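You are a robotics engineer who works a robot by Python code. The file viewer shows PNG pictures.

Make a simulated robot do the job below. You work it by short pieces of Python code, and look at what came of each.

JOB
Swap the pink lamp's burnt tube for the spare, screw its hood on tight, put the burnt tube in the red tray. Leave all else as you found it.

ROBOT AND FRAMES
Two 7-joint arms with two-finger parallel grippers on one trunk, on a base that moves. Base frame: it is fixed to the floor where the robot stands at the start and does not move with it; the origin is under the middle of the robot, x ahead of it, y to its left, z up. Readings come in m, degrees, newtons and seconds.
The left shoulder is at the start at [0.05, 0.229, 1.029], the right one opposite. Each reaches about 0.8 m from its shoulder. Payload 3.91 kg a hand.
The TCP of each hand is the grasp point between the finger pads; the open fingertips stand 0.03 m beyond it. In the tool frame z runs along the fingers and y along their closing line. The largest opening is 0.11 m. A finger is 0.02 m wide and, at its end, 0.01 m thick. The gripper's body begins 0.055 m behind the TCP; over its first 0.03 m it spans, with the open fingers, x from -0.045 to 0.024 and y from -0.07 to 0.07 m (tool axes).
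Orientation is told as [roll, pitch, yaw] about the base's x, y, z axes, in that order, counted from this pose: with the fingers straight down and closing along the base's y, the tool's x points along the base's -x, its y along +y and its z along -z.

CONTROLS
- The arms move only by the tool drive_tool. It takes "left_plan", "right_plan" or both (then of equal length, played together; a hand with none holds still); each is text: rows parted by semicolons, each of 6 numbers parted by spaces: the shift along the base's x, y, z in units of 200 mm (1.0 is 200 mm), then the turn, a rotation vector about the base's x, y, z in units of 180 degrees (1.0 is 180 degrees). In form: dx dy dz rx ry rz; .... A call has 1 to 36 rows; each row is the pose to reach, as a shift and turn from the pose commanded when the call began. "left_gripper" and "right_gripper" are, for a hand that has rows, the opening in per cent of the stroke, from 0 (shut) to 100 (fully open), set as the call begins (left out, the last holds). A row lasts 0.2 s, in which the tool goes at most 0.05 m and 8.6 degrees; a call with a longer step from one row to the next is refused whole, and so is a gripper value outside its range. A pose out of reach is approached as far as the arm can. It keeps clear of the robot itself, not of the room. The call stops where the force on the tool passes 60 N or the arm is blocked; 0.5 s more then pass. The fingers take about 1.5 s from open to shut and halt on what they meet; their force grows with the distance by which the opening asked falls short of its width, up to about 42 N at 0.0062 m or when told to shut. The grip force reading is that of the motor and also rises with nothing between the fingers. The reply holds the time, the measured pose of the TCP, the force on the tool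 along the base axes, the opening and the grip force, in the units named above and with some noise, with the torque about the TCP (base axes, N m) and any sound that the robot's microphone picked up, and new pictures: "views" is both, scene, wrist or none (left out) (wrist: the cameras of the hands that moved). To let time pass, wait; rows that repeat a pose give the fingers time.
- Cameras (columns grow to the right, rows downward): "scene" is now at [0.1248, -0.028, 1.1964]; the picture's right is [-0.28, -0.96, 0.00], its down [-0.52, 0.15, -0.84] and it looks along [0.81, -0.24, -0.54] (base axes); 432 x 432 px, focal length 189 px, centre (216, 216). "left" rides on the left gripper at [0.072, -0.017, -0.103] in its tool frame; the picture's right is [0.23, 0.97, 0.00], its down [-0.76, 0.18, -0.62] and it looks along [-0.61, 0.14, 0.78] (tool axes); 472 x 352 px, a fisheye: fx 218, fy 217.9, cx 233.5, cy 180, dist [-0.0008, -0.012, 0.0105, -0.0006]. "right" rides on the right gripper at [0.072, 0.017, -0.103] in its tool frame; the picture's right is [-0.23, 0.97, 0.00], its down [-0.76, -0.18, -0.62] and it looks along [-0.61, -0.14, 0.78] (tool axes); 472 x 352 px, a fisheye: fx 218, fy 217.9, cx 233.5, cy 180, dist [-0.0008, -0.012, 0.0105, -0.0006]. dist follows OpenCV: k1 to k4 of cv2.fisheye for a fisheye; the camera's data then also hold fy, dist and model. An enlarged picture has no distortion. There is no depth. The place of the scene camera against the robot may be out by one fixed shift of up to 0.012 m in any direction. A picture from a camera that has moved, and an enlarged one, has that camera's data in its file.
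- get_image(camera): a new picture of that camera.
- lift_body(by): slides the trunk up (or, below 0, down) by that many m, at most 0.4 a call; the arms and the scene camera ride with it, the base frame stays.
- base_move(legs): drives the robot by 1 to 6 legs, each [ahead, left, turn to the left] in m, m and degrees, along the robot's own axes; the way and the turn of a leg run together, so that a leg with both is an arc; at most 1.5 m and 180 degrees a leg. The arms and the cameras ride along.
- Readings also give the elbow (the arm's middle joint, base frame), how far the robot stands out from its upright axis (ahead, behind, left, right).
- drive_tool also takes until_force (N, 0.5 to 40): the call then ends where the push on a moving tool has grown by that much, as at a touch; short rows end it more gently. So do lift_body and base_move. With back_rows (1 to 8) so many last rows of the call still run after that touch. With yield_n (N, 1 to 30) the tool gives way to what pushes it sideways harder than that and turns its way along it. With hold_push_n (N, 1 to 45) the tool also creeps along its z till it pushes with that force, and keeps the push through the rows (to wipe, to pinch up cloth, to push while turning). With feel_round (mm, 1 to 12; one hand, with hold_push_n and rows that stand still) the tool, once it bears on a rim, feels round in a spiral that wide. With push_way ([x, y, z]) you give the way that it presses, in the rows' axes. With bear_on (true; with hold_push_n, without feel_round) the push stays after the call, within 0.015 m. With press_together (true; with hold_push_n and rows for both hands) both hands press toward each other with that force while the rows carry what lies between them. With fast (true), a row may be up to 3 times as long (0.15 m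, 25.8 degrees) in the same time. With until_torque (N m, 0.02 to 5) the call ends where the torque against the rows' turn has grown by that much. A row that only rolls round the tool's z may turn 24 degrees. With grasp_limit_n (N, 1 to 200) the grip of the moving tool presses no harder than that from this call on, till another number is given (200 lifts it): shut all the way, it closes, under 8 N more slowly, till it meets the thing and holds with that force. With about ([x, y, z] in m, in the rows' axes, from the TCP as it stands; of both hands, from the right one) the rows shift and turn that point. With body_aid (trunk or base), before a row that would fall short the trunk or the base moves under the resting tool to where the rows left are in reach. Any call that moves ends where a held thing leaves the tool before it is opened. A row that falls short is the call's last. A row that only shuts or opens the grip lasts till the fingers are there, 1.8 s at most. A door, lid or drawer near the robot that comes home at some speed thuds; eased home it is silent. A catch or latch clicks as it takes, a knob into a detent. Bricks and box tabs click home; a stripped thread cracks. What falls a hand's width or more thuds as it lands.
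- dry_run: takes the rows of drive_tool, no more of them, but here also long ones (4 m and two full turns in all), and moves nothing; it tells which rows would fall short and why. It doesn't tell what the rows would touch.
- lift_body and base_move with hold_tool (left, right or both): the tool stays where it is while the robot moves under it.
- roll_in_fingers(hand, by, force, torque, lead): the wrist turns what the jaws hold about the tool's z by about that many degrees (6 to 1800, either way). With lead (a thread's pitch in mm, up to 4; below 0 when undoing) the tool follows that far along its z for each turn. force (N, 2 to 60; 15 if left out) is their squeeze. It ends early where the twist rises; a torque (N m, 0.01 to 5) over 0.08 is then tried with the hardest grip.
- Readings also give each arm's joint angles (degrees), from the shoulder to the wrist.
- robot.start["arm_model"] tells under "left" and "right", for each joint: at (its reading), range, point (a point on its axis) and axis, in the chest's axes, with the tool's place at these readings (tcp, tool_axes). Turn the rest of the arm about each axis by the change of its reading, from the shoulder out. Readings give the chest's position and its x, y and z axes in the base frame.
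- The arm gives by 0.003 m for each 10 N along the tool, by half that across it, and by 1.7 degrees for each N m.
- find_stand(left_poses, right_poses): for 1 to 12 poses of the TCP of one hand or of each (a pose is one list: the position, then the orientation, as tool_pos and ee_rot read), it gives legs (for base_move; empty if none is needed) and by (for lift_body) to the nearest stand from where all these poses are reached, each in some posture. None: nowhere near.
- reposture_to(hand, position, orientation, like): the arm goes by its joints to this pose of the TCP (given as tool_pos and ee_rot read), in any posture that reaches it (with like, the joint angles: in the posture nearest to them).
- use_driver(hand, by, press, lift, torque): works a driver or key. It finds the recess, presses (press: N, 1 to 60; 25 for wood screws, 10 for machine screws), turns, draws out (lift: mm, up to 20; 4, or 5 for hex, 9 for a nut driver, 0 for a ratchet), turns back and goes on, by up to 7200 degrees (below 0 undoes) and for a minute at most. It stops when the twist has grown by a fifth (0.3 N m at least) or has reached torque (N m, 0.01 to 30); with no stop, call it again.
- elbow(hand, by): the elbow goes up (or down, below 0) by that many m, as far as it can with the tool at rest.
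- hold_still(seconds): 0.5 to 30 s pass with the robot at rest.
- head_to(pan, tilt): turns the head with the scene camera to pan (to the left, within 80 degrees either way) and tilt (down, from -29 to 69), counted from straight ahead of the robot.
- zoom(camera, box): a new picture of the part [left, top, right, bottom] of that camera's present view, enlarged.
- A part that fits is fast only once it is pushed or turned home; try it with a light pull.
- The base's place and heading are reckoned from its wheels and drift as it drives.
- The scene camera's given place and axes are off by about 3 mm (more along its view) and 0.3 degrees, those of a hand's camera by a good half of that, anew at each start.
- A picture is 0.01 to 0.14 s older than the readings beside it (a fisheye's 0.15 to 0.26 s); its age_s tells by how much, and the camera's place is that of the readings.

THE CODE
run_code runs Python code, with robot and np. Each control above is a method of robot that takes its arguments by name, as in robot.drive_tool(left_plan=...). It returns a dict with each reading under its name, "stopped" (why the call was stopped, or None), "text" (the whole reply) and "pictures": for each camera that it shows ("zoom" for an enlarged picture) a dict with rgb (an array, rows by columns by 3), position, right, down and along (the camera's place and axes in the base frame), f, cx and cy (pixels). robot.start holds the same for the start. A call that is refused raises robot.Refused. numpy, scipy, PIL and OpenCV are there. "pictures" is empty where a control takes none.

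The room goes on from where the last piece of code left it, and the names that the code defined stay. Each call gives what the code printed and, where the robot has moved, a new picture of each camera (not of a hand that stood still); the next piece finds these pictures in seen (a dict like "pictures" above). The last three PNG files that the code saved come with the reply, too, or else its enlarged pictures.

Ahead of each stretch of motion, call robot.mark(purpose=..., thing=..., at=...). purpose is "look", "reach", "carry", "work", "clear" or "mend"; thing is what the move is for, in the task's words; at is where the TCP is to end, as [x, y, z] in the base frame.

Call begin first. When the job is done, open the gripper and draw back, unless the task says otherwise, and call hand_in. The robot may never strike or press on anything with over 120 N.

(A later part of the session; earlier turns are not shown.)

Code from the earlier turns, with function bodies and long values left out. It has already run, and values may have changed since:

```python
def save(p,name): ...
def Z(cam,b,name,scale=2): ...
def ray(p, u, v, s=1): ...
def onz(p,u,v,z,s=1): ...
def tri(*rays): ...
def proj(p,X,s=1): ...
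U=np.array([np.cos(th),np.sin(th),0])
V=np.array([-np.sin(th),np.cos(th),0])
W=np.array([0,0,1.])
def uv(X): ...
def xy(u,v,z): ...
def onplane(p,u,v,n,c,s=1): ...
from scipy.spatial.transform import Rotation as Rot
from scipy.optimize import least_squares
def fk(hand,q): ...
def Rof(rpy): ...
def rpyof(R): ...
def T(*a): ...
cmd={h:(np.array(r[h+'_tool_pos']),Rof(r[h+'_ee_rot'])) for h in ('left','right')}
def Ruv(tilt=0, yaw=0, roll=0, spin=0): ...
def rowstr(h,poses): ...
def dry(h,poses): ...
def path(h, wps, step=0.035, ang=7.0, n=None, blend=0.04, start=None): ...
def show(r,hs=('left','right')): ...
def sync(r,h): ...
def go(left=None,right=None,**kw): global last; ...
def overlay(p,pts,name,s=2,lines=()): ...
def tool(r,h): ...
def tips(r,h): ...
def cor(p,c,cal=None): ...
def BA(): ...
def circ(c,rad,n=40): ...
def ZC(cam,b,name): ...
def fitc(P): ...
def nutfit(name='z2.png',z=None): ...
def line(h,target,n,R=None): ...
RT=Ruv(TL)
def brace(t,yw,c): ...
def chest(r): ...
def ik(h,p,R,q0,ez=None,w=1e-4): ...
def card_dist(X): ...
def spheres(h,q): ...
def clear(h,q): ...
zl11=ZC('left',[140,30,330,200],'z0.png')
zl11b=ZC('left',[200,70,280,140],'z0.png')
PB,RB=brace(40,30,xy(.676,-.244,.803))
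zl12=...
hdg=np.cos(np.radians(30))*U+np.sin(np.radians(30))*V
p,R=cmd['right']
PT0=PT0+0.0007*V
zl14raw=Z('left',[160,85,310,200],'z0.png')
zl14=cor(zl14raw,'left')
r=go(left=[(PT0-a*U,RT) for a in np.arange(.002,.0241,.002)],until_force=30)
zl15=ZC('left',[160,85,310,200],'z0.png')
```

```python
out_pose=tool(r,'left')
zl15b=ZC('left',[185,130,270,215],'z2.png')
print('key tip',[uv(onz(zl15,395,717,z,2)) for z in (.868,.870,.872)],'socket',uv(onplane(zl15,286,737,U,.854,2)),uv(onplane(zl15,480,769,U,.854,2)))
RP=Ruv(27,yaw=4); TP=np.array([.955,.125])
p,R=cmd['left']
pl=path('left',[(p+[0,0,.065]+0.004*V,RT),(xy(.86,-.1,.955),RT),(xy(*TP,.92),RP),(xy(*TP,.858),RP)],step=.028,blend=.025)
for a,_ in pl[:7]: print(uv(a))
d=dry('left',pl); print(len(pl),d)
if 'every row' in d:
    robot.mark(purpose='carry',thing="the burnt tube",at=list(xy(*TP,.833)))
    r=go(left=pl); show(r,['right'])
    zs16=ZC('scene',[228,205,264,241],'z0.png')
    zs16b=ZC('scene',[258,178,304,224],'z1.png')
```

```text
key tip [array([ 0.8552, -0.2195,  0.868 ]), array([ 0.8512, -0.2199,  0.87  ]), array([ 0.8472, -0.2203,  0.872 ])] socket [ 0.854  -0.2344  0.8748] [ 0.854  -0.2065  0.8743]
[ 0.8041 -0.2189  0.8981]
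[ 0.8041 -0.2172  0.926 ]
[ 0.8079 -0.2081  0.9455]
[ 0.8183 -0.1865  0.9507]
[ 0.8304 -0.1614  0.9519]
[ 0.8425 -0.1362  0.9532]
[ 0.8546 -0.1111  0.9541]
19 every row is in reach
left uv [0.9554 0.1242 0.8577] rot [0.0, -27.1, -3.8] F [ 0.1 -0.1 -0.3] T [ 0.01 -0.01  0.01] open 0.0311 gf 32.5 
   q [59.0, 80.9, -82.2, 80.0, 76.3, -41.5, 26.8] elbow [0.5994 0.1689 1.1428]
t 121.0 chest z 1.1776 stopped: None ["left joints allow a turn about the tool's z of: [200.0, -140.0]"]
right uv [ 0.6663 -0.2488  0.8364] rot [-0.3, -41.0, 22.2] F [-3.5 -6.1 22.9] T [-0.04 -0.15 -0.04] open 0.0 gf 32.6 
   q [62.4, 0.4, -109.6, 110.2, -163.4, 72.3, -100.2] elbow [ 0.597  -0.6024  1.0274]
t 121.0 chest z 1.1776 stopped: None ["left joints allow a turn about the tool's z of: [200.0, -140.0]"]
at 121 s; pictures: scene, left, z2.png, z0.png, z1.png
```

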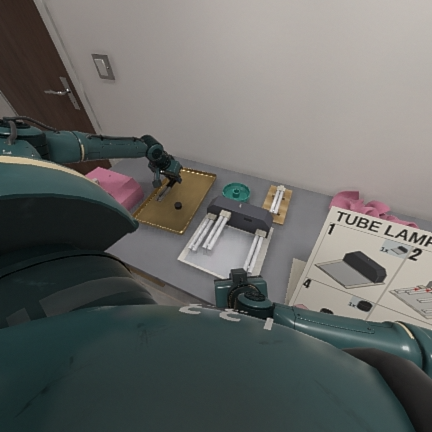

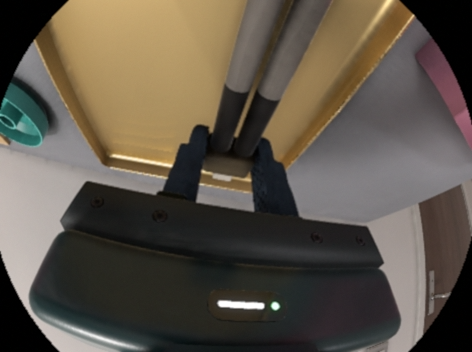

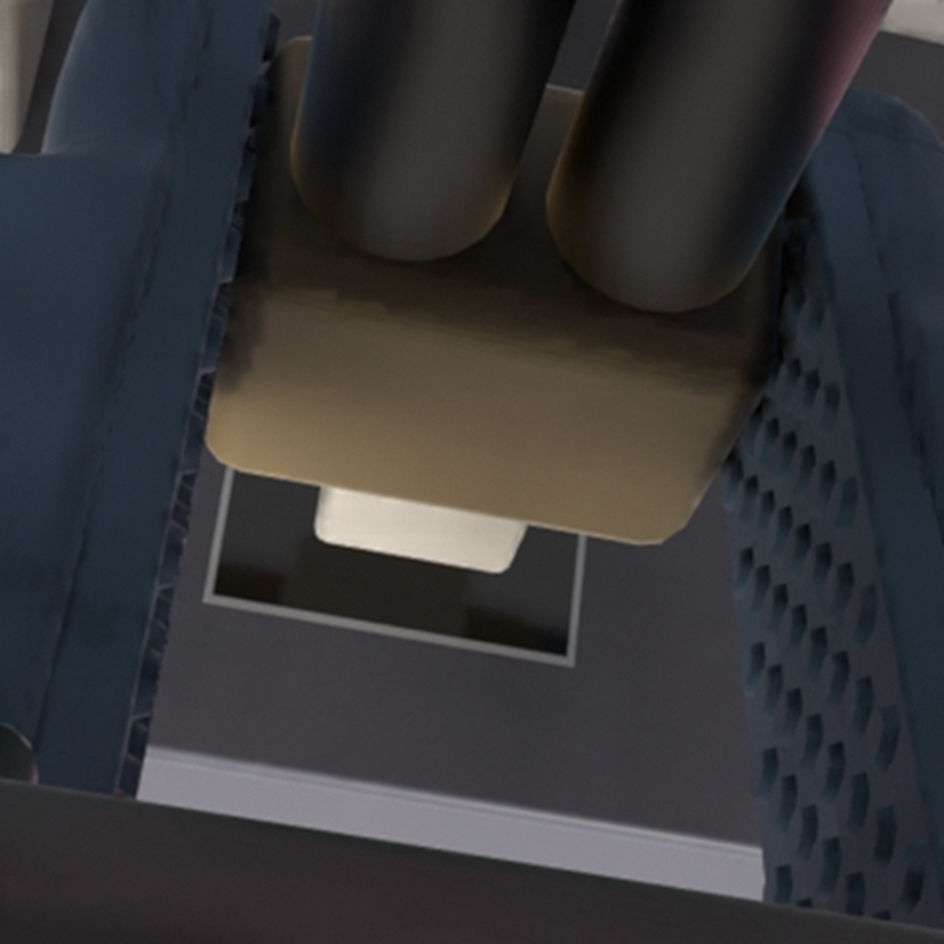

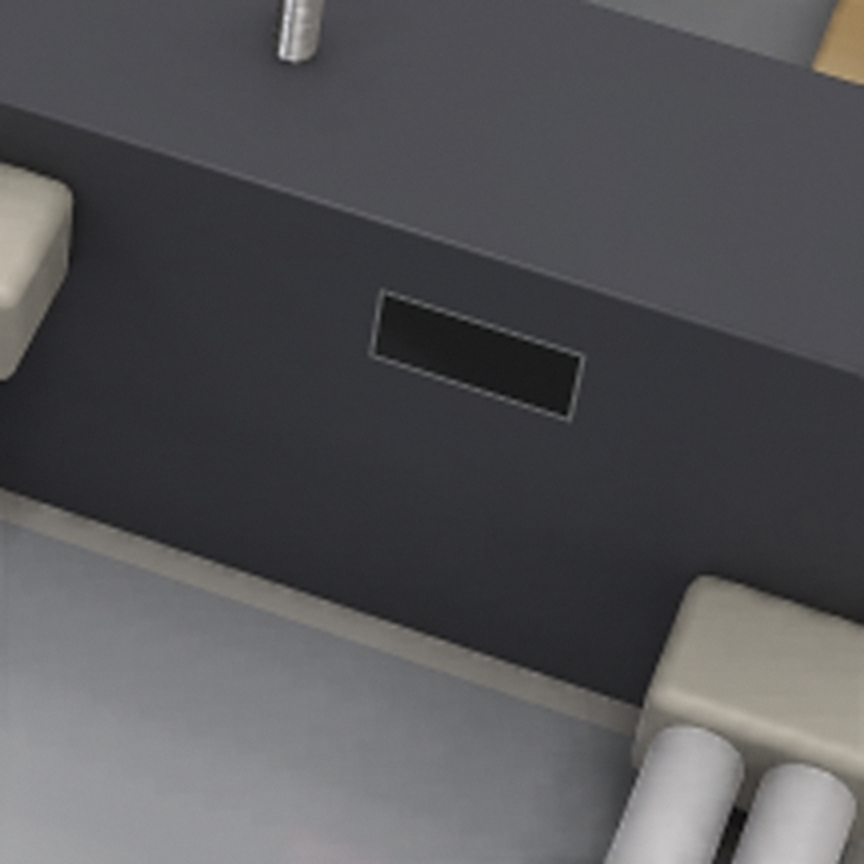

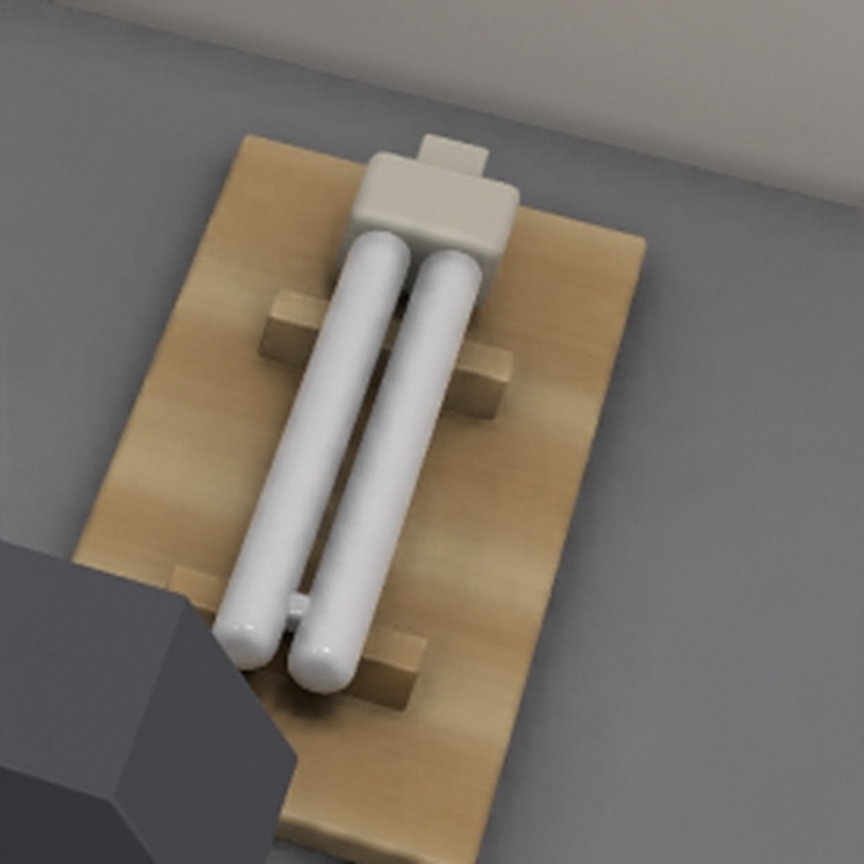

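```python
r=go(left=[(xy(*TP,z),RP) for z in (.853,.848,.844,.841,.839,.8375,.836,.8345,.833,.8315,.830,.8285,.827,.8255)],until_force=2.5)
print([uv(onplane(zs16,*px,U,.854,2)) for px in [(383,290),(585,355),(571,421),(371,356)]])
tube_park=tool(r,'left')
if r['stopped'] and r['left_tool_pos'][2]<.838:
    robot.mark(purpose='clear',thing="the burnt tube",at=list(xy(*TP,.9)))
    r=go(left=[cmd['left']],left_gripper=44)
zl17=ZC('left',[160,85,310,200],'z0.png')
zs17=ZC('scene',[130,150,210,230],'z1.png')
```

```text
left uv [0.9554 0.123  0.8355] rot [-0.1, -27.1, -3.8] F [-0.9  0.3 -0.7] T [-0.    0.01 -0.01] open 0.0311 gf 32.7 
   q [56.6, 79.1, -82.8, 77.8, 76.0, -38.5, 27.1] elbow [0.6045 0.1655 1.1374]
t 123.5 chest z 1.1775 stopped: stopped in row 10 (left hand): the force on the tool changed by as much as was asked; the commanded pose now lies on the row's line, as far along as the tool got ["left joints allow a turn about the tool's z of: [200.0, -140.0]", "stopped in row 10 (left hand): the force on the tool changed by as much as was asked; the commanded pose now lies on the row's line, as far along as the tool got"]
[array([ 0.854 , -0.2079,  0.8723]), array([ 0.854 , -0.2355,  0.8723]), array([ 0.854 , -0.2356,  0.8589]), array([ 0.854 , -0.2078,  0.8589])]
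left uv [0.9559 0.1226 0.8354] rot [-0.2, -27.1, -3.6] F [-0.1  0.3  1.9] T [0.05 0.02 0.02] open 0.0483 gf 0.0 
   q [56.7, 78.9, -82.7, 77.4, 76.6, -38.7, 26.5] elbow [0.6031 0.1646 1.1346]
t 124.1 chest z 1.1776 stopped: None ['left_mean force: [-0.23, -0.04, 0.93]', 'right_mean force: [-3.92, -5.2, 23.13]', "left joints allow a turn about the tool's z of: [200.0, -140.0]"]
at 124 s; pictures: scene, left, z0.png, z1.png
```

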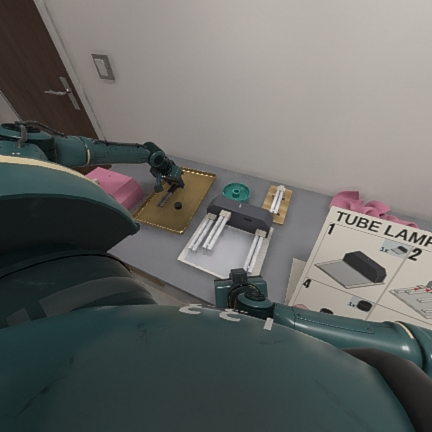

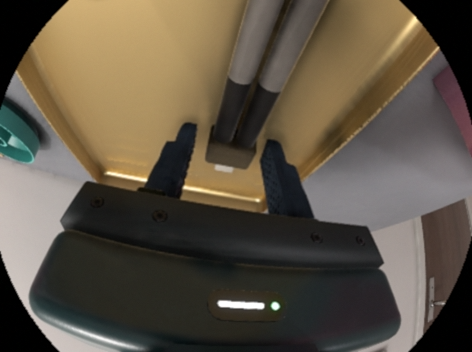

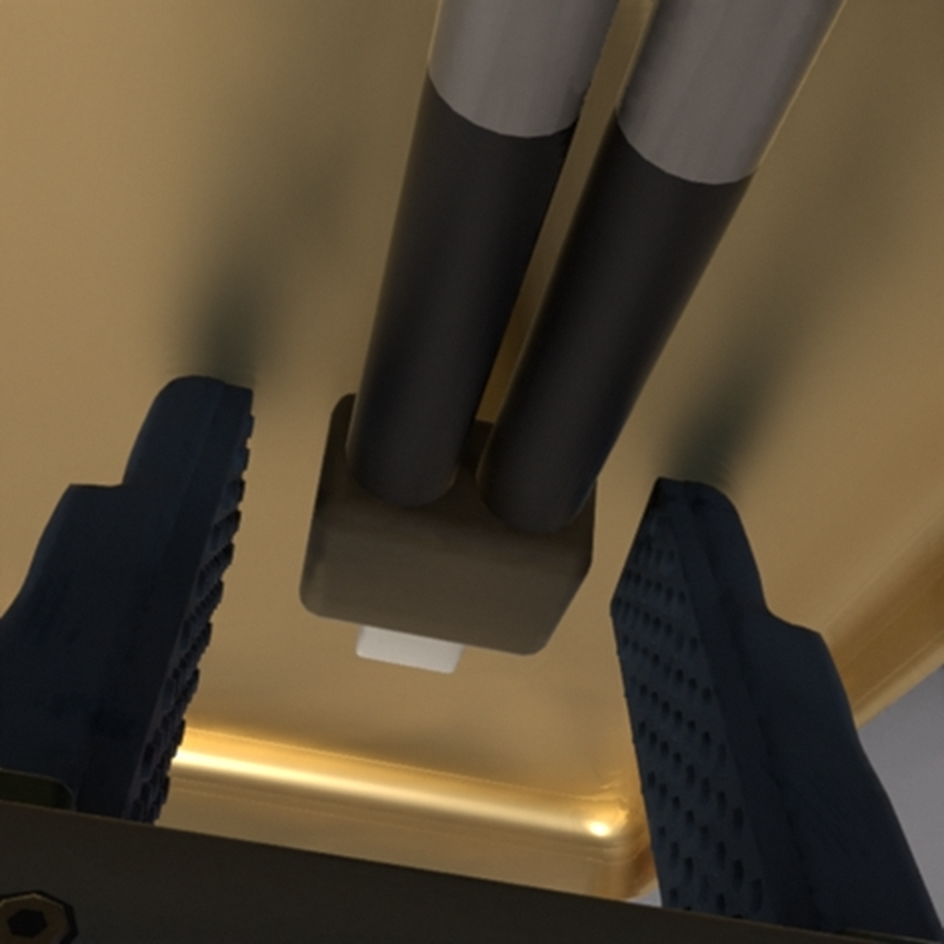

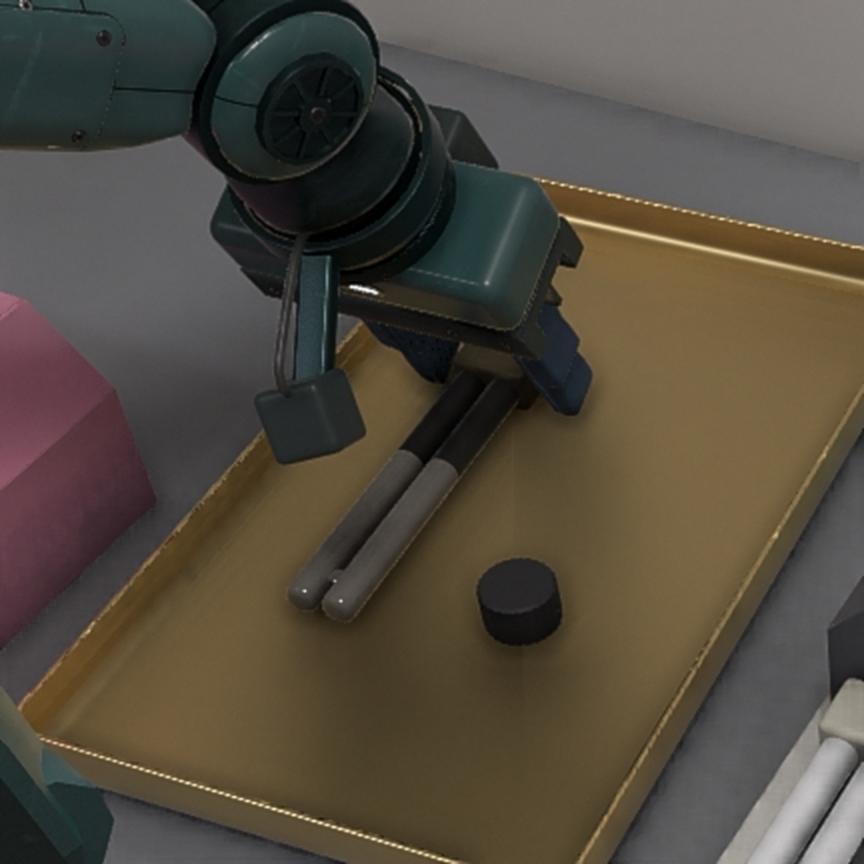

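```python
PS=xy(1.0802,-.288,.8445)
pl=path('left',[(xy(.96,.115,.93),RP),(PS+[0,0,.095]-0.015*U+0.03*V,RT),(PS+[0,0,.04],RT)],step=.035,blend=.04)
d=dry('left',pl+[(PS,RT)]); print(len(pl),d)
if 'every row' in d:
    robot.mark(purpose='reach',thing="the spare tube",at=list(PS))
    r=go(left=pl); show(r,['right'])
    zl18=ZC('left',[190,65,290,165],'z0.png')
    zl18w=ZC('left',[150,0,350,180],'z1.png')
```

```text
17 every row is in reach
left uv [ 1.0817 -0.2886  0.8836] rot [0.2, -25.0, -7.8] F [ 0.7 -1.1  0.2] T [0.   0.   0.04] open 0.0481 gf 0.0 
   q [73.8, 16.9, -77.4, 40.4, 57.0, -64.3, 43.8] elbow [ 0.7587 -0.1173  1.0967]
t 127.9 chest z 1.1777 stopped: None ["left joints allow a turn about the tool's z of: [220.0, -130.0]"]
right uv [ 0.6663 -0.2487  0.8364] rot [-0.2, -40.9, 22.2] F [-2.3 -7.2 23.8] T [-0.07 -0.15 -0.03] open 0.0 gf 32.0 
   q [62.3, 0.4, -109.6, 110.2, -163.5, 72.3, -100.2] elbow [ 0.5966 -0.6041  1.026 ]
t 127.9 chest z 1.1777 stopped: None ["left joints allow a turn about the tool's z of: [220.0, -130.0]"]
at 128 s; pictures: scene, left, z0.png, z1.png
```

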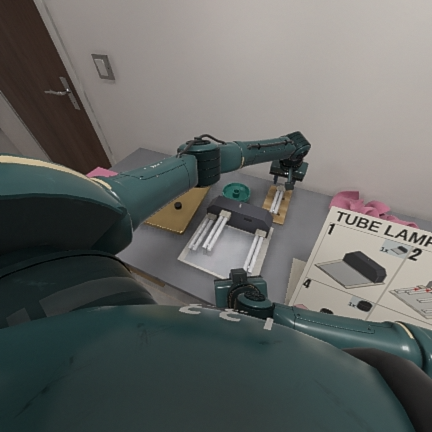

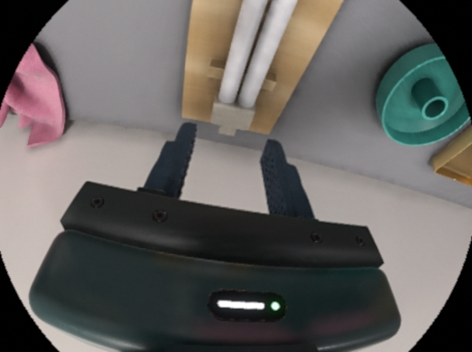

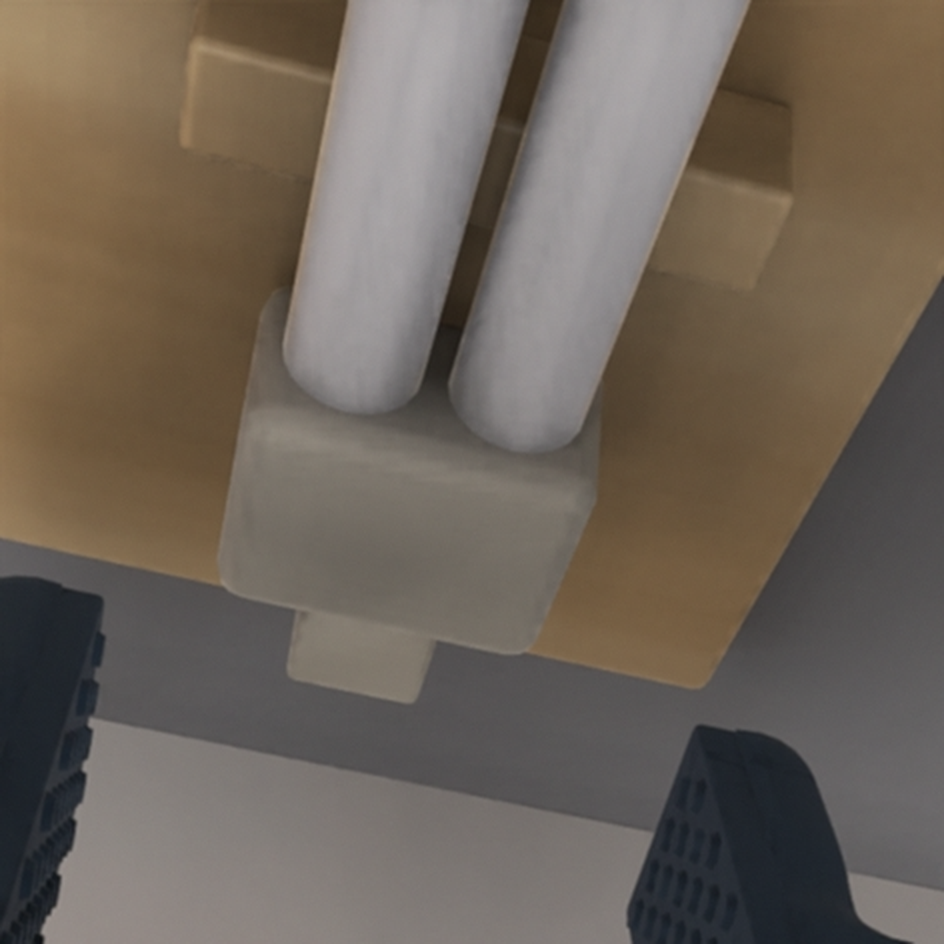

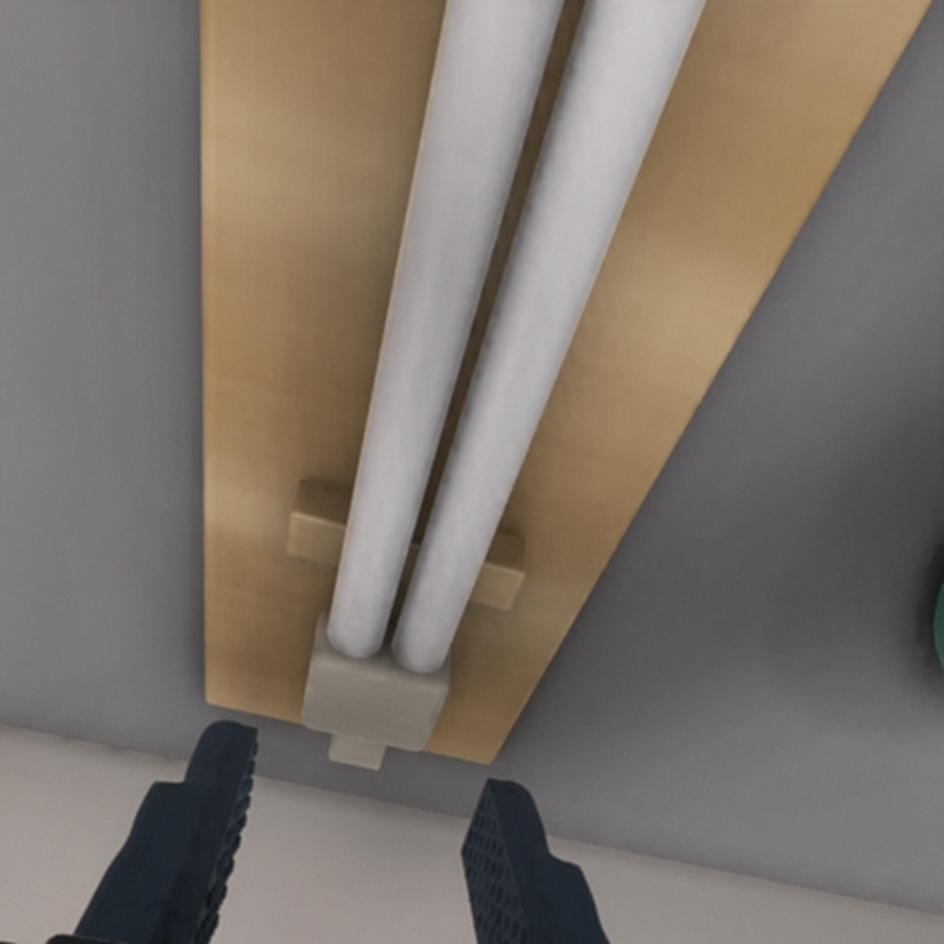

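```python
from scipy.optimize import minimize_scalar
def raybox(o,d,hs):
    t0=-o@d
    def f(t):
        q=np.abs(o+t*d)-hs; return np.linalg.norm(np.maximum(q,0))+min(q.max(),0)
    return minimize_scalar(f,bounds=(t0-.05,t0+.05),method='bounded',options=dict(xatol=1e-8)).fun
BUV=np.array([U,V,W]).T
def tube_res(shape,pose,obs):
    l,h,rr,tr,sp,dz=shape; Rm=BUV@Rot.from_rotvec(pose[3:]).as_matrix(); c=xy(*pose[:3]); out=[]
    for kind,p,pts in obs:
        for px in pts:
            o,d=ray(p,*px,2); o=Rm.T@(o-c); d=Rm.T@d
            if kind=='box': out.append(raybox(o,d,np.array([l/2,.016,h/2])-rr)-rr)
            elif kind in 'RL':
                a=np.array([0,sp*(1 if kind=='L' else -1),dz]); n=np.cross(d,[1,0,0]); out.append(abs((o-a)@n)/np.linalg.norm(n)-tr)
            else:
                a=np.array([sp*(1 if kind=='jl' else -1),dz]); X=o+d*(-l/2-o[0])/d[0]; out.append(np.linalg.norm(X[1:]-a)-tr)
    return np.array(out)/0.00015
O11=[('box',zl11b,[(188,605),(210,652),(400,693),(570,730),(597,720),(686,520),(693,372),(245,280),(270,243),(222,425),(495,292)]),('R',zl11b,[(335,0),(281,320),(558,0),(462,350)]),('L',zl11b,[(607,0),(494,350),(833,0),(690,372)]),('jr',zl11b,[(375,406)]),('jl',zl11b,[(595,455)]),('R',zl11,[(510,0),(613,0)]),('L',zl11,[(640,0),(746,0)])]
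O15=[('box',zl15b,[(206,437),(228,467),(430,510),(650,545),(684,529),(283,42),(300,36),(565,88)]),('R',zl15,[(436,0),(335,500),(625,0),(450,515)]),('L',zl15,[(666,0),(469,520),(869,0),(586,545)]),('jr',zl15b,[(412,260)]),('jl',zl15b,[(672,311)])]
O18=[('box',zl18,[(218,565),(232,594),(380,629),(512,654),(538,640),(598,495),(602,400),(261,312),(280,289),(452,326)]),('R',zl18w,[(446,0),(328,628),(563,0),(384,632)]),('L',zl18w,[(585,0),(391,645),(705,0),(449,650)]),('jr',zl18,[(360,413)]),('jl',zl18,[(532,451)])]
def allres(x):
    o=[]
    for i,O in enumerate((O11,O15,O18)):
        ps=x[6+6*i:12+6*i]; o+=list(tube_res(x[:6],ps,O))+list(ps[3:5]/np.radians(.3))
    return np.array(o)
x0=np.r_[.024,.021,.003,.006,.0075,0, .842,-.2207,.865,0,0,0, .818,-.2207,.865,0,0,0, 1.094,-.288,.825,0,0,0]
s=least_squares(allres,x0,x_scale=.001,diff_step=None); SH=s.x[:6]; print('shape',SH*1000,'rms',np.sqrt(np.mean(s.fun**2)))
for i in range(3): ps=s.x[6+6*i:12+6*i]; print(ps[:3],np.degrees(ps[3:]))
P11,P15,P18=[s.x[6+6*i:12+6*i] for i in range(3)]
# plug relative to the camera, as held
def camM(p): return np.array([p['right'],p['down'],p['along']]).T
REF=camM(zl15).T@(xy(*P15[:3])-zl15['position'])
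print('move needed',uv(xy(*P18[:3])-zl18['position']-camM(zl18)@REF))
print('held offset from TCP',P15[:3]-uv(out_pose[0]))
```

```text
shape [24.4975 18.4844  2.998   6.1125  7.4001  0.149 ] rms 0.9889970658355155
[ 0.8411 -0.2208  0.8676] [-0.1324 -0.0562 -0.0667]
[ 0.8167 -0.2208  0.8686] [-0.0956 -0.2486  0.1201]
[ 1.0958 -0.2881  0.8237] [-0.2163 -0.1324 -0.1795]
move needed [ 0.0031 -0.001  -0.046 ]
held offset from TCP [ 0.0123  0.0009 -0.014 ]
at 128 s; pictures: none, as the robot has not moved
```

```python
PS=xy(1.0820,-.2882,.8432)
r=go(left=path('left',[(PS,RT)],step=.012))
zl19=ZC('left',[160,85,310,200],'z2.png')
if abs(r['left_ft_force'][2])<2 and np.linalg.norm(np.array(r['left_tool_pos'])-xy(1.083,-.2885,.8425))<.003:
    r=go(left=[(PS,RT)]*3,left_gripper=0,grasp_limit_n=35)
zl20=ZC('left',[160,85,310,200],'z0.png')
zl20b=ZC('left',[185,125,270,210],'z1.png')
```

```text
left uv [ 1.0825 -0.2873  0.8425] rot [0.2, -25.0, -7.8] F [ 0.2  0.7 -0.9] T [-0.01  0.01 -0.01] open 0.0481 gf 0.1 
   q [70.6, 12.9, -76.9, 31.9, 56.3, -58.6, 40.8] elbow [ 0.7504 -0.1397  1.0805]
t 129.3 chest z 1.1777 stopped: None ["left joints allow a turn about the tool's z of: [210.0, -130.0]"]
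left uv [ 1.0826 -0.287   0.8427] rot [0.1, -24.8, -7.7] F [-0.   0.2  1. ] T [-0.02  0.16  0.05] open 0.031 gf 33.6 
   q [70.7, 12.7, -76.7, 31.3, 56.6, -58.7, 40.3] elbow [ 0.7488 -0.1383  1.0833]
t 131.1 chest z 1.1777 stopped: None ['left_mean force: [0.11, -0.16, 0.54]', 'right_mean force: [-3.62, -5.5, 22.78]', "left joints allow a turn about the tool's z of: [210.0, -130.0]"]
at 131 s; pictures: scene, left, z2.png, z0.png, z1.png
```

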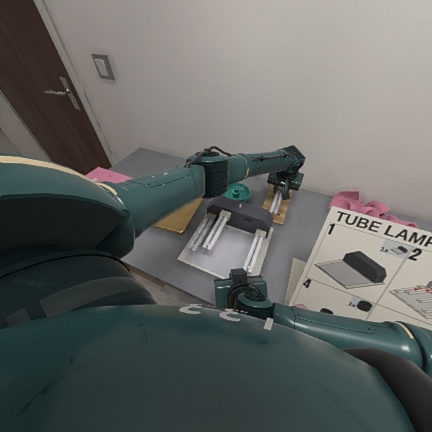

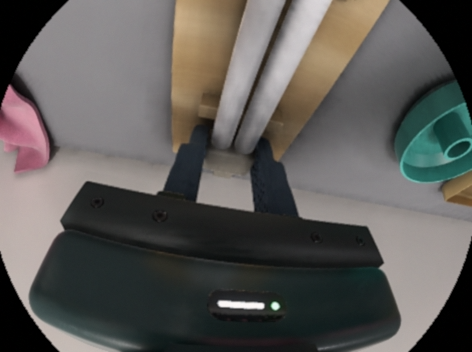

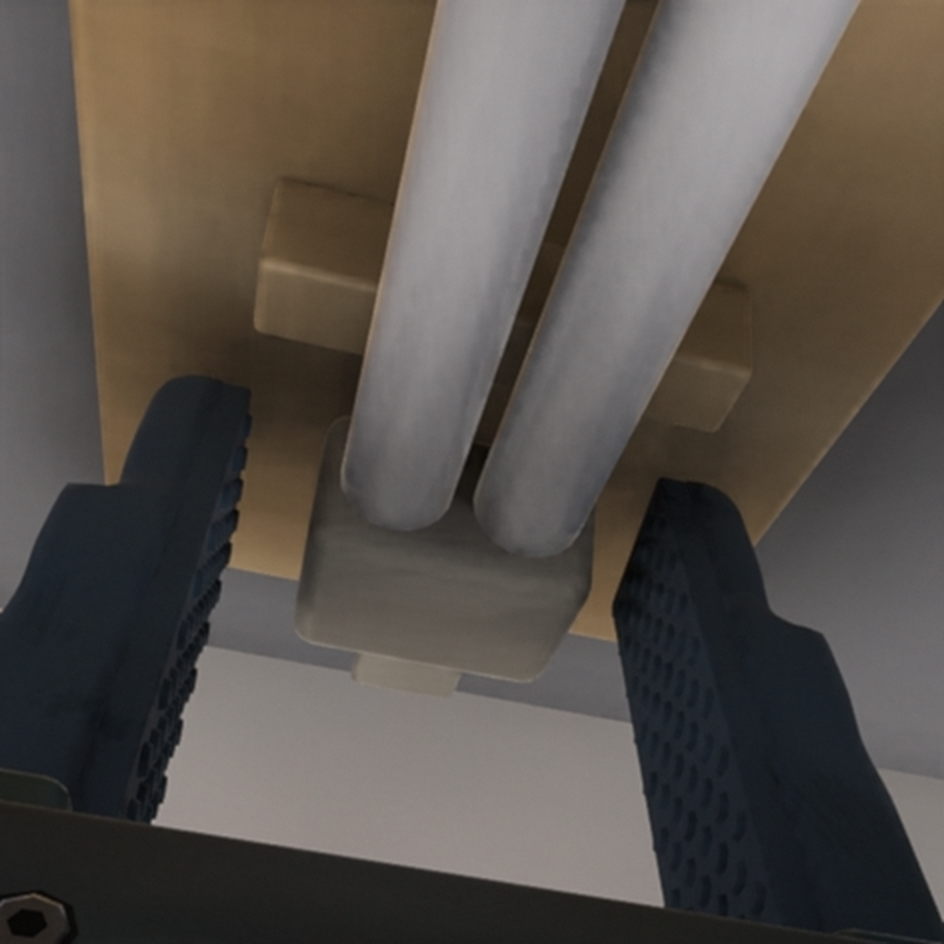

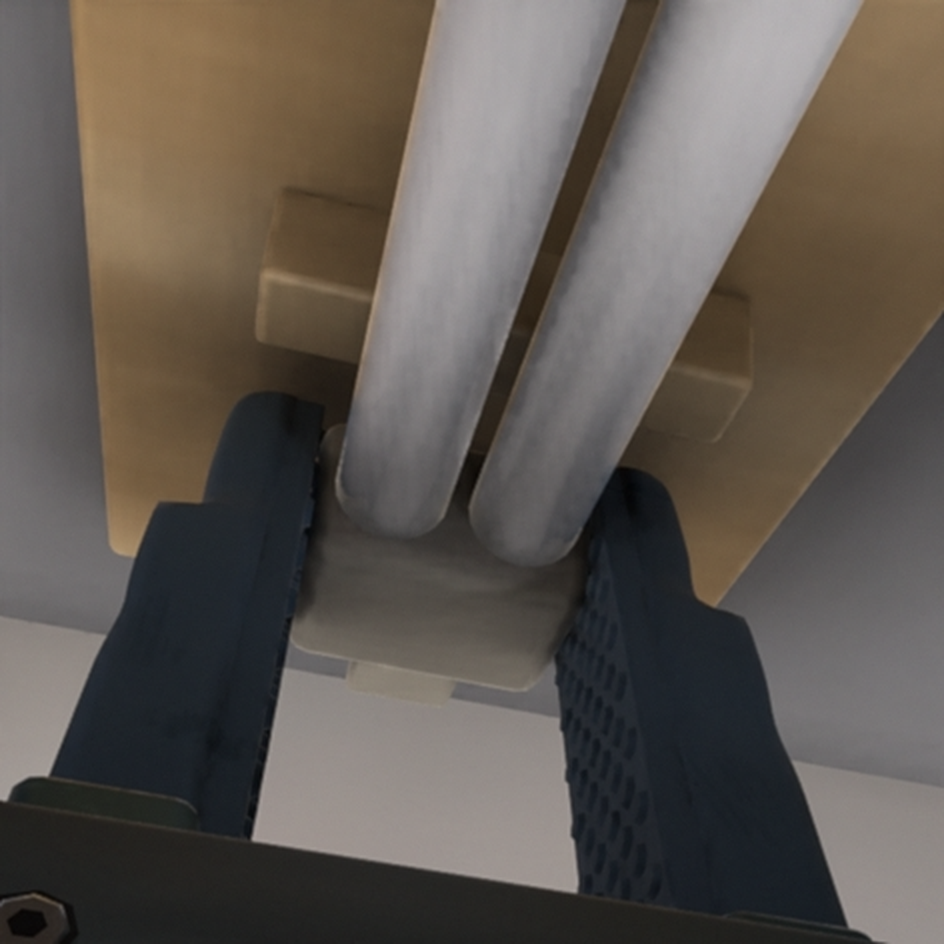

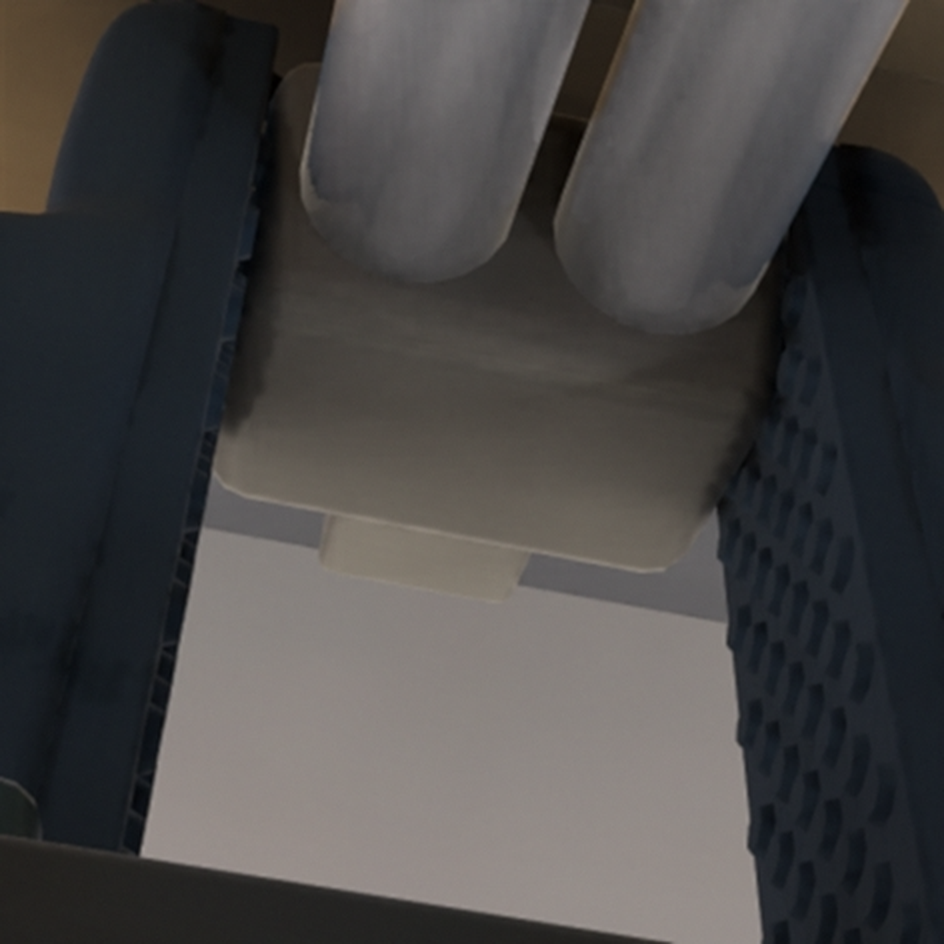

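```python
O20=[('box',zl20b,[(213,468),(232,492),(430,535),(650,572),(684,557),(288,68),(305,61),(568,118)]),('R',zl20,[(436,0),(336,485),(626,0),(449,500)]),('L',zl20,[(661,0),(469,505),(863,0),(586,525)]),('jr',zl20b,[(420,282)]),('jl',zl20b,[(675,334)])]
def fit_tube(O,x0):
    s=least_squares(lambda ps:np.r_[tube_res(SH,ps,O),ps[3:5]/np.radians(.3)],np.r_[x0,0,0,0],x_scale=.001); print(s.x[:3],np.degrees(s.x[3:]),np.sqrt(np.mean(s.fun**2))); return s.x
P20=fit_tube(O20,P18[:3])
REF2=camM(zl20).T@(xy(*P20[:3])-zl20['position']); dG=uv(camM(zl15)@(REF2-REF)); print('grip difference',dG)
PRE=PT0-0.025*U-xy(*dG)
print(uv(PRE))
pl=path('left',[(xy(1.08,-.288,.96),RT),(xy(uv(PRE)[0]+.002,-.215,.96),RT),(PRE+[0,0,.02],RT),(PRE,RT)],step=.028,blend=.025)
for a,_ in pl[-7:]: print(uv(a))
d=dry('left',pl); print(len(pl),d)
```

```text
[ 1.0938 -0.2864  0.8254] [ 0.0669 -0.0487 -0.3107] 0.6991743491849176
grip difference [-0.0002 -0.0002 -0.0021]
[ 0.8034 -0.2196  0.8863]
[ 0.8824 -0.2355  0.96  ]
[ 0.8554 -0.2283  0.96  ]
[ 0.8284 -0.2211  0.96  ]
[ 0.8093 -0.2168  0.9516]
[ 0.8042 -0.2177  0.9281]
[ 0.8034 -0.2195  0.9003]
[ 0.8034 -0.2196  0.8863]
18 every row is in reach
at 131 s; pictures: scene
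```

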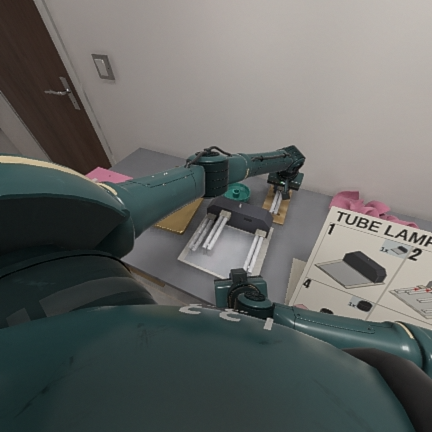

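```python
robot.mark(purpose='carry',thing="the spare tube",at=list(PRE))
r=go(left=pl); show(r,['right'])
zl21=ZC('left',[160,85,310,200],'z0.png')
zl21b=ZC('left',[185,130,270,215],'z1.png')
```

```text
left uv [ 0.8042 -0.2188  0.8842] rot [0.0, -25.0, -7.9] F [ 0.5  0.7 -0.4] T [ 0.   -0.03  0.03] open 0.031 gf 33.5 
   q [62.9, 54.5, -85.4, 125.5, 41.9, -84.3, 89.9] elbow [0.6932 0.0778 1.0895]
t 135.2 chest z 1.1781 stopped: None ["left joints allow a turn about the tool's z of: [290.0, -150.0]"]
right uv [ 0.6663 -0.2486  0.8364] rot [-0.2, -41.0, 22.3] F [-3.7 -5.3 23.7] T [-0.02 -0.16 -0.09] open 0.0 gf 33.1 
   q [62.3, 0.4, -109.7, 110.2, -163.5, 72.2, -100.2] elbow [ 0.5958 -0.6049  1.0288]
t 135.2 chest z 1.1781 stopped: None ["left joints allow a turn about the tool's z of: [290.0, -150.0]"]
at 135 s; pictures: scene, left, z0.png, z1.png
```

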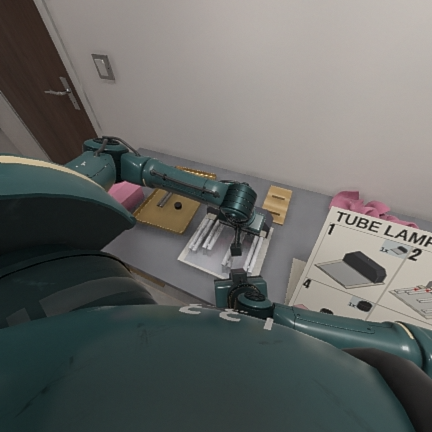

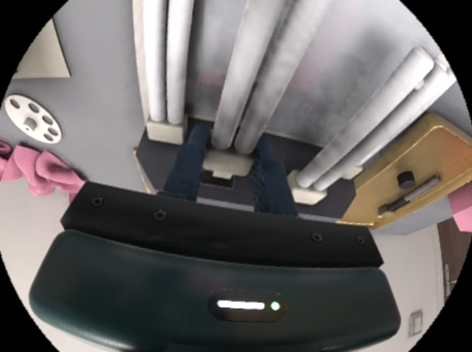

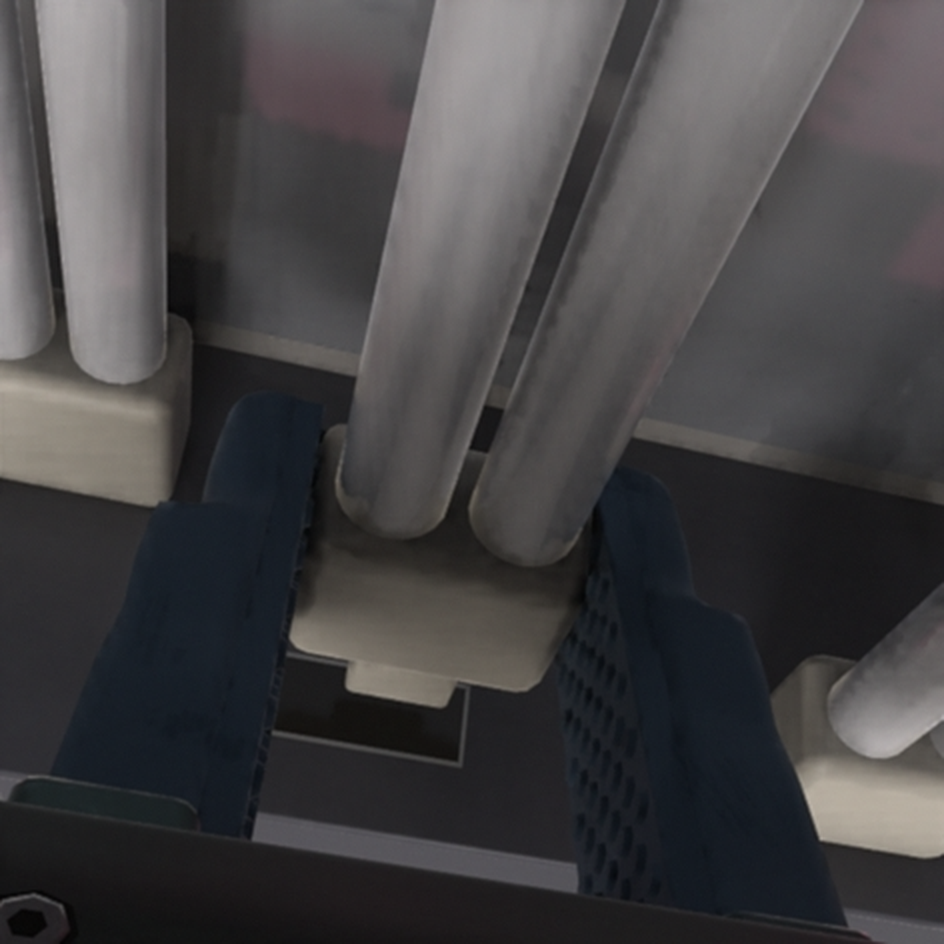

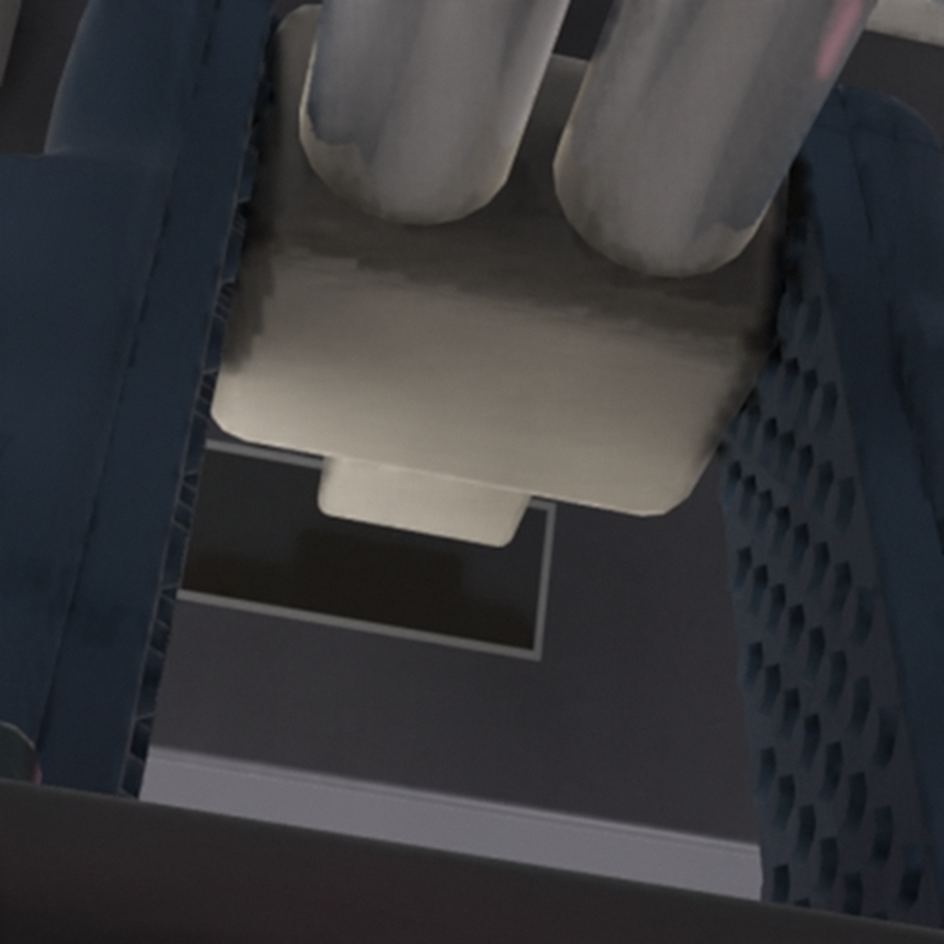

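```python
plug=uv(zl21['position']+camM(zl21)@REF2); print('plug',plug)
a=uv(onplane(zl21b,541,660,U,.8535,2)); b=uv(onplane(zl21b,556,501,U,.8535,2)); print(a,b)
sock=(a+b)/2-np.array([0,.0139,0]); print('socket',sock)
a0=uv(onplane(zl15b,574,666,U,.8535,2)); print('ref corner',a0,uv(onplane(zl15b,204,603,U,.8535,2)),'ref plug',P15[:3])
print('to centre',sock-plug,'to ref',(P15[:3]-a0)-(plug-a))
print('cam now',uv(zl21['position']),'cam ref',uv(zl15['position']),'cam seated',uv(zl14['position']))
```

```text
plug [ 0.816  -0.2185  0.867 ]
[ 0.8535 -0.2067  0.8751] [ 0.8535 -0.2068  0.8615]
socket [ 0.8535 -0.2207  0.8683]
ref corner [ 0.8535 -0.2066  0.8748] [ 0.8535 -0.2344  0.875 ] ref plug [ 0.8167 -0.2208  0.8686]
to centre [ 0.0375 -0.0021  0.0013] to ref [ 0.0007 -0.0023  0.002 ]
cam now [ 0.6956 -0.2334  0.9474] cam ref [ 0.6962 -0.2357  0.9471] cam seated [ 0.7191 -0.2362  0.9465]
at 135 s; pictures: none, as the robot has not moved
```

```python
P1=cmd['left'][0]+xy(0,-.0021,.0015)
robot.mark(purpose='work',thing="the spare tube (push it home)",at=list(P1+0.025*U))
r=go(left=[(P1+a*U,RT) for a in (.001,.003,.006,.009,.012,.015,.017,.019,.021,.023,.025,.027)],until_force=7); show(r,['right'])
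zl22=ZC('left',[160,85,310,200],'z0.png')
print('plug',uv(zl22['position']+camM(zl22)@REF2))
```

```text
left uv [ 0.8294 -0.2205  0.8857] rot [0.2, -24.7, -7.8] F [-5.7  1.4 -1.8] T [0.01 0.07 0.07] open 0.031 gf 33.4 
   q [64.0, 53.3, -84.1, 120.5, 44.3, -82.8, 86.3] elbow [0.6975 0.0729 1.0887]
t 137.9 chest z 1.178 stopped: None ["left joints allow a turn about the tool's z of: [280.0, -150.0]", 'heard: snap']
right uv [ 0.6663 -0.2486  0.8364] rot [-0.3, -41.1, 22.3] F [-2.  -5.4 23. ] T [-0.06 -0.19  0.  ] open 0.0 gf 32.8 
   q [62.3, 0.4, -109.7, 110.1, -163.6, 72.2, -100.2] elbow [ 0.5958 -0.6049  1.0288]
t 137.9 chest z 1.178 stopped: None ["left joints allow a turn about the tool's z of: [280.0, -150.0]", 'heard: snap']
plug [ 0.8419 -0.2212  0.8686]
at 138 s; pictures: scene, left, z0.png
```

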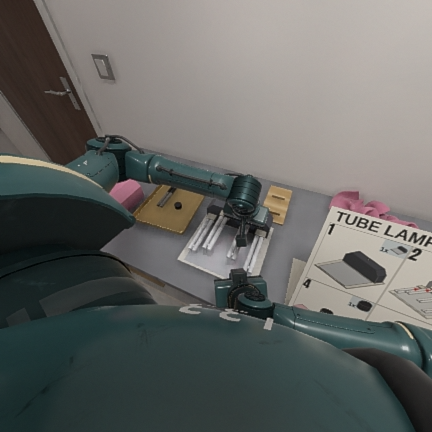

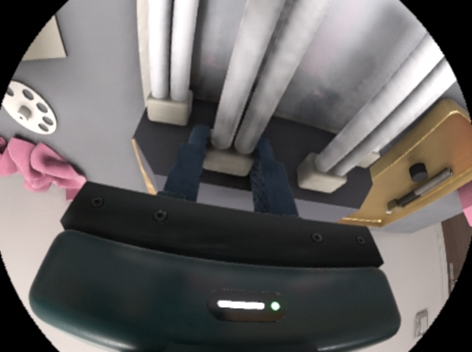

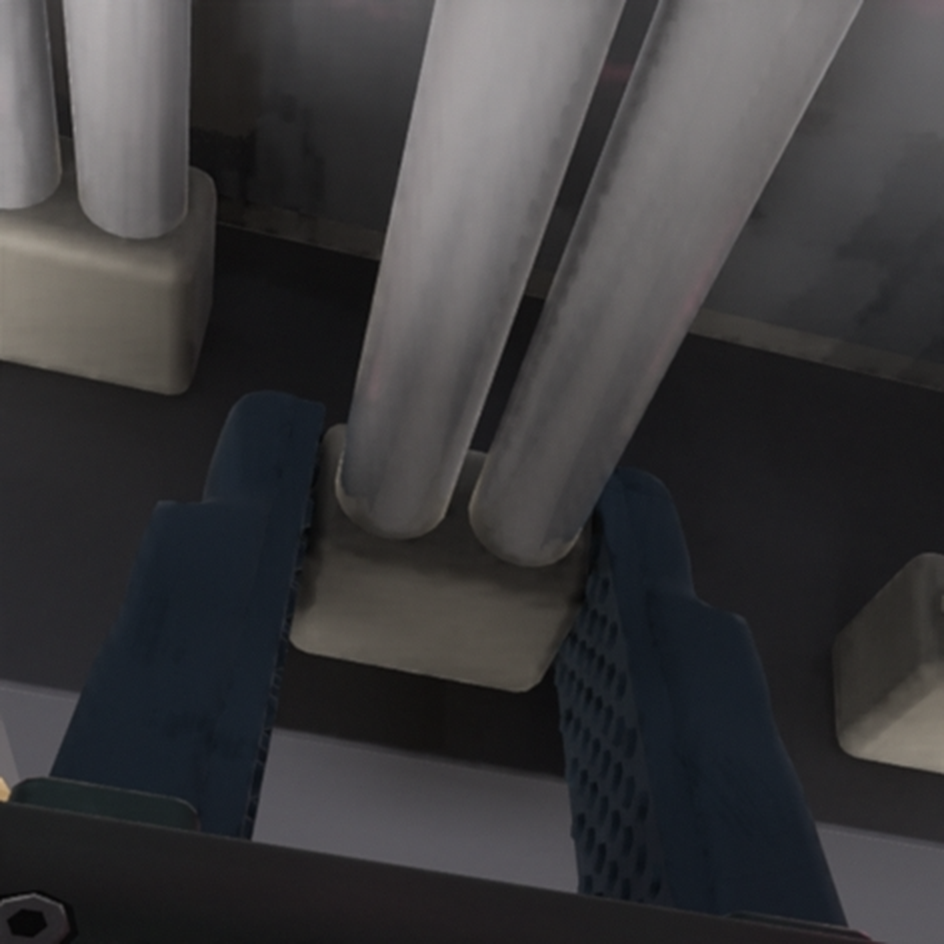

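```python
p=cmd['left'][0]
robot.mark(purpose='work',thing="the spare tube (light pull to check)",at=list(p-0.002*U))
r=go(left=[(p-a*U,RT) for a in (.001,.0019,.0019,.0019)]); show(r,['right'])
zl23=ZC('left',[160,85,310,200],'z0.png')
print('plug',uv(zl23['position']+camM(zl23)@REF2))
```

```text
left uv [ 0.8294 -0.2205  0.8857] rot [0.1, -24.8, -7.7] F [ 0.  -0.1 -0.1] T [0.02 0.09 0.07] open 0.031 gf 33.6 
   q [63.9, 53.3, -84.0, 120.6, 44.2, -82.8, 86.3] elbow [0.6975 0.0729 1.0887]
t 138.7 chest z 1.1781 stopped: None ['left_mean force: [-0.83, -0.37, 0.22]', 'right_mean force: [-4.46, -4.73, 22.9]', "left joints allow a turn about the tool's z of: [280.0, -150.0]"]
right uv [ 0.6664 -0.2486  0.8364] rot [-0.1, -40.9, 22.2] F [-4.  -5.1 22.3] T [ 0.01 -0.14 -0.08] open 0.0 gf 32.3 
   q [62.3, 0.5, -109.7, 110.2, -163.5, 72.1, -100.2] elbow [ 0.5958 -0.6049  1.0288]
t 138.7 chest z 1.1781 stopped: None ['left_mean force: [-0.83, -0.37, 0.22]', 'right_mean force: [-4.46, -4.73, 22.9]', "left joints allow a turn about the tool's z of: [280.0, -150.0]"]
plug [ 0.8419 -0.2212  0.8686]
at 139 s; pictures: scene, z0.png
```

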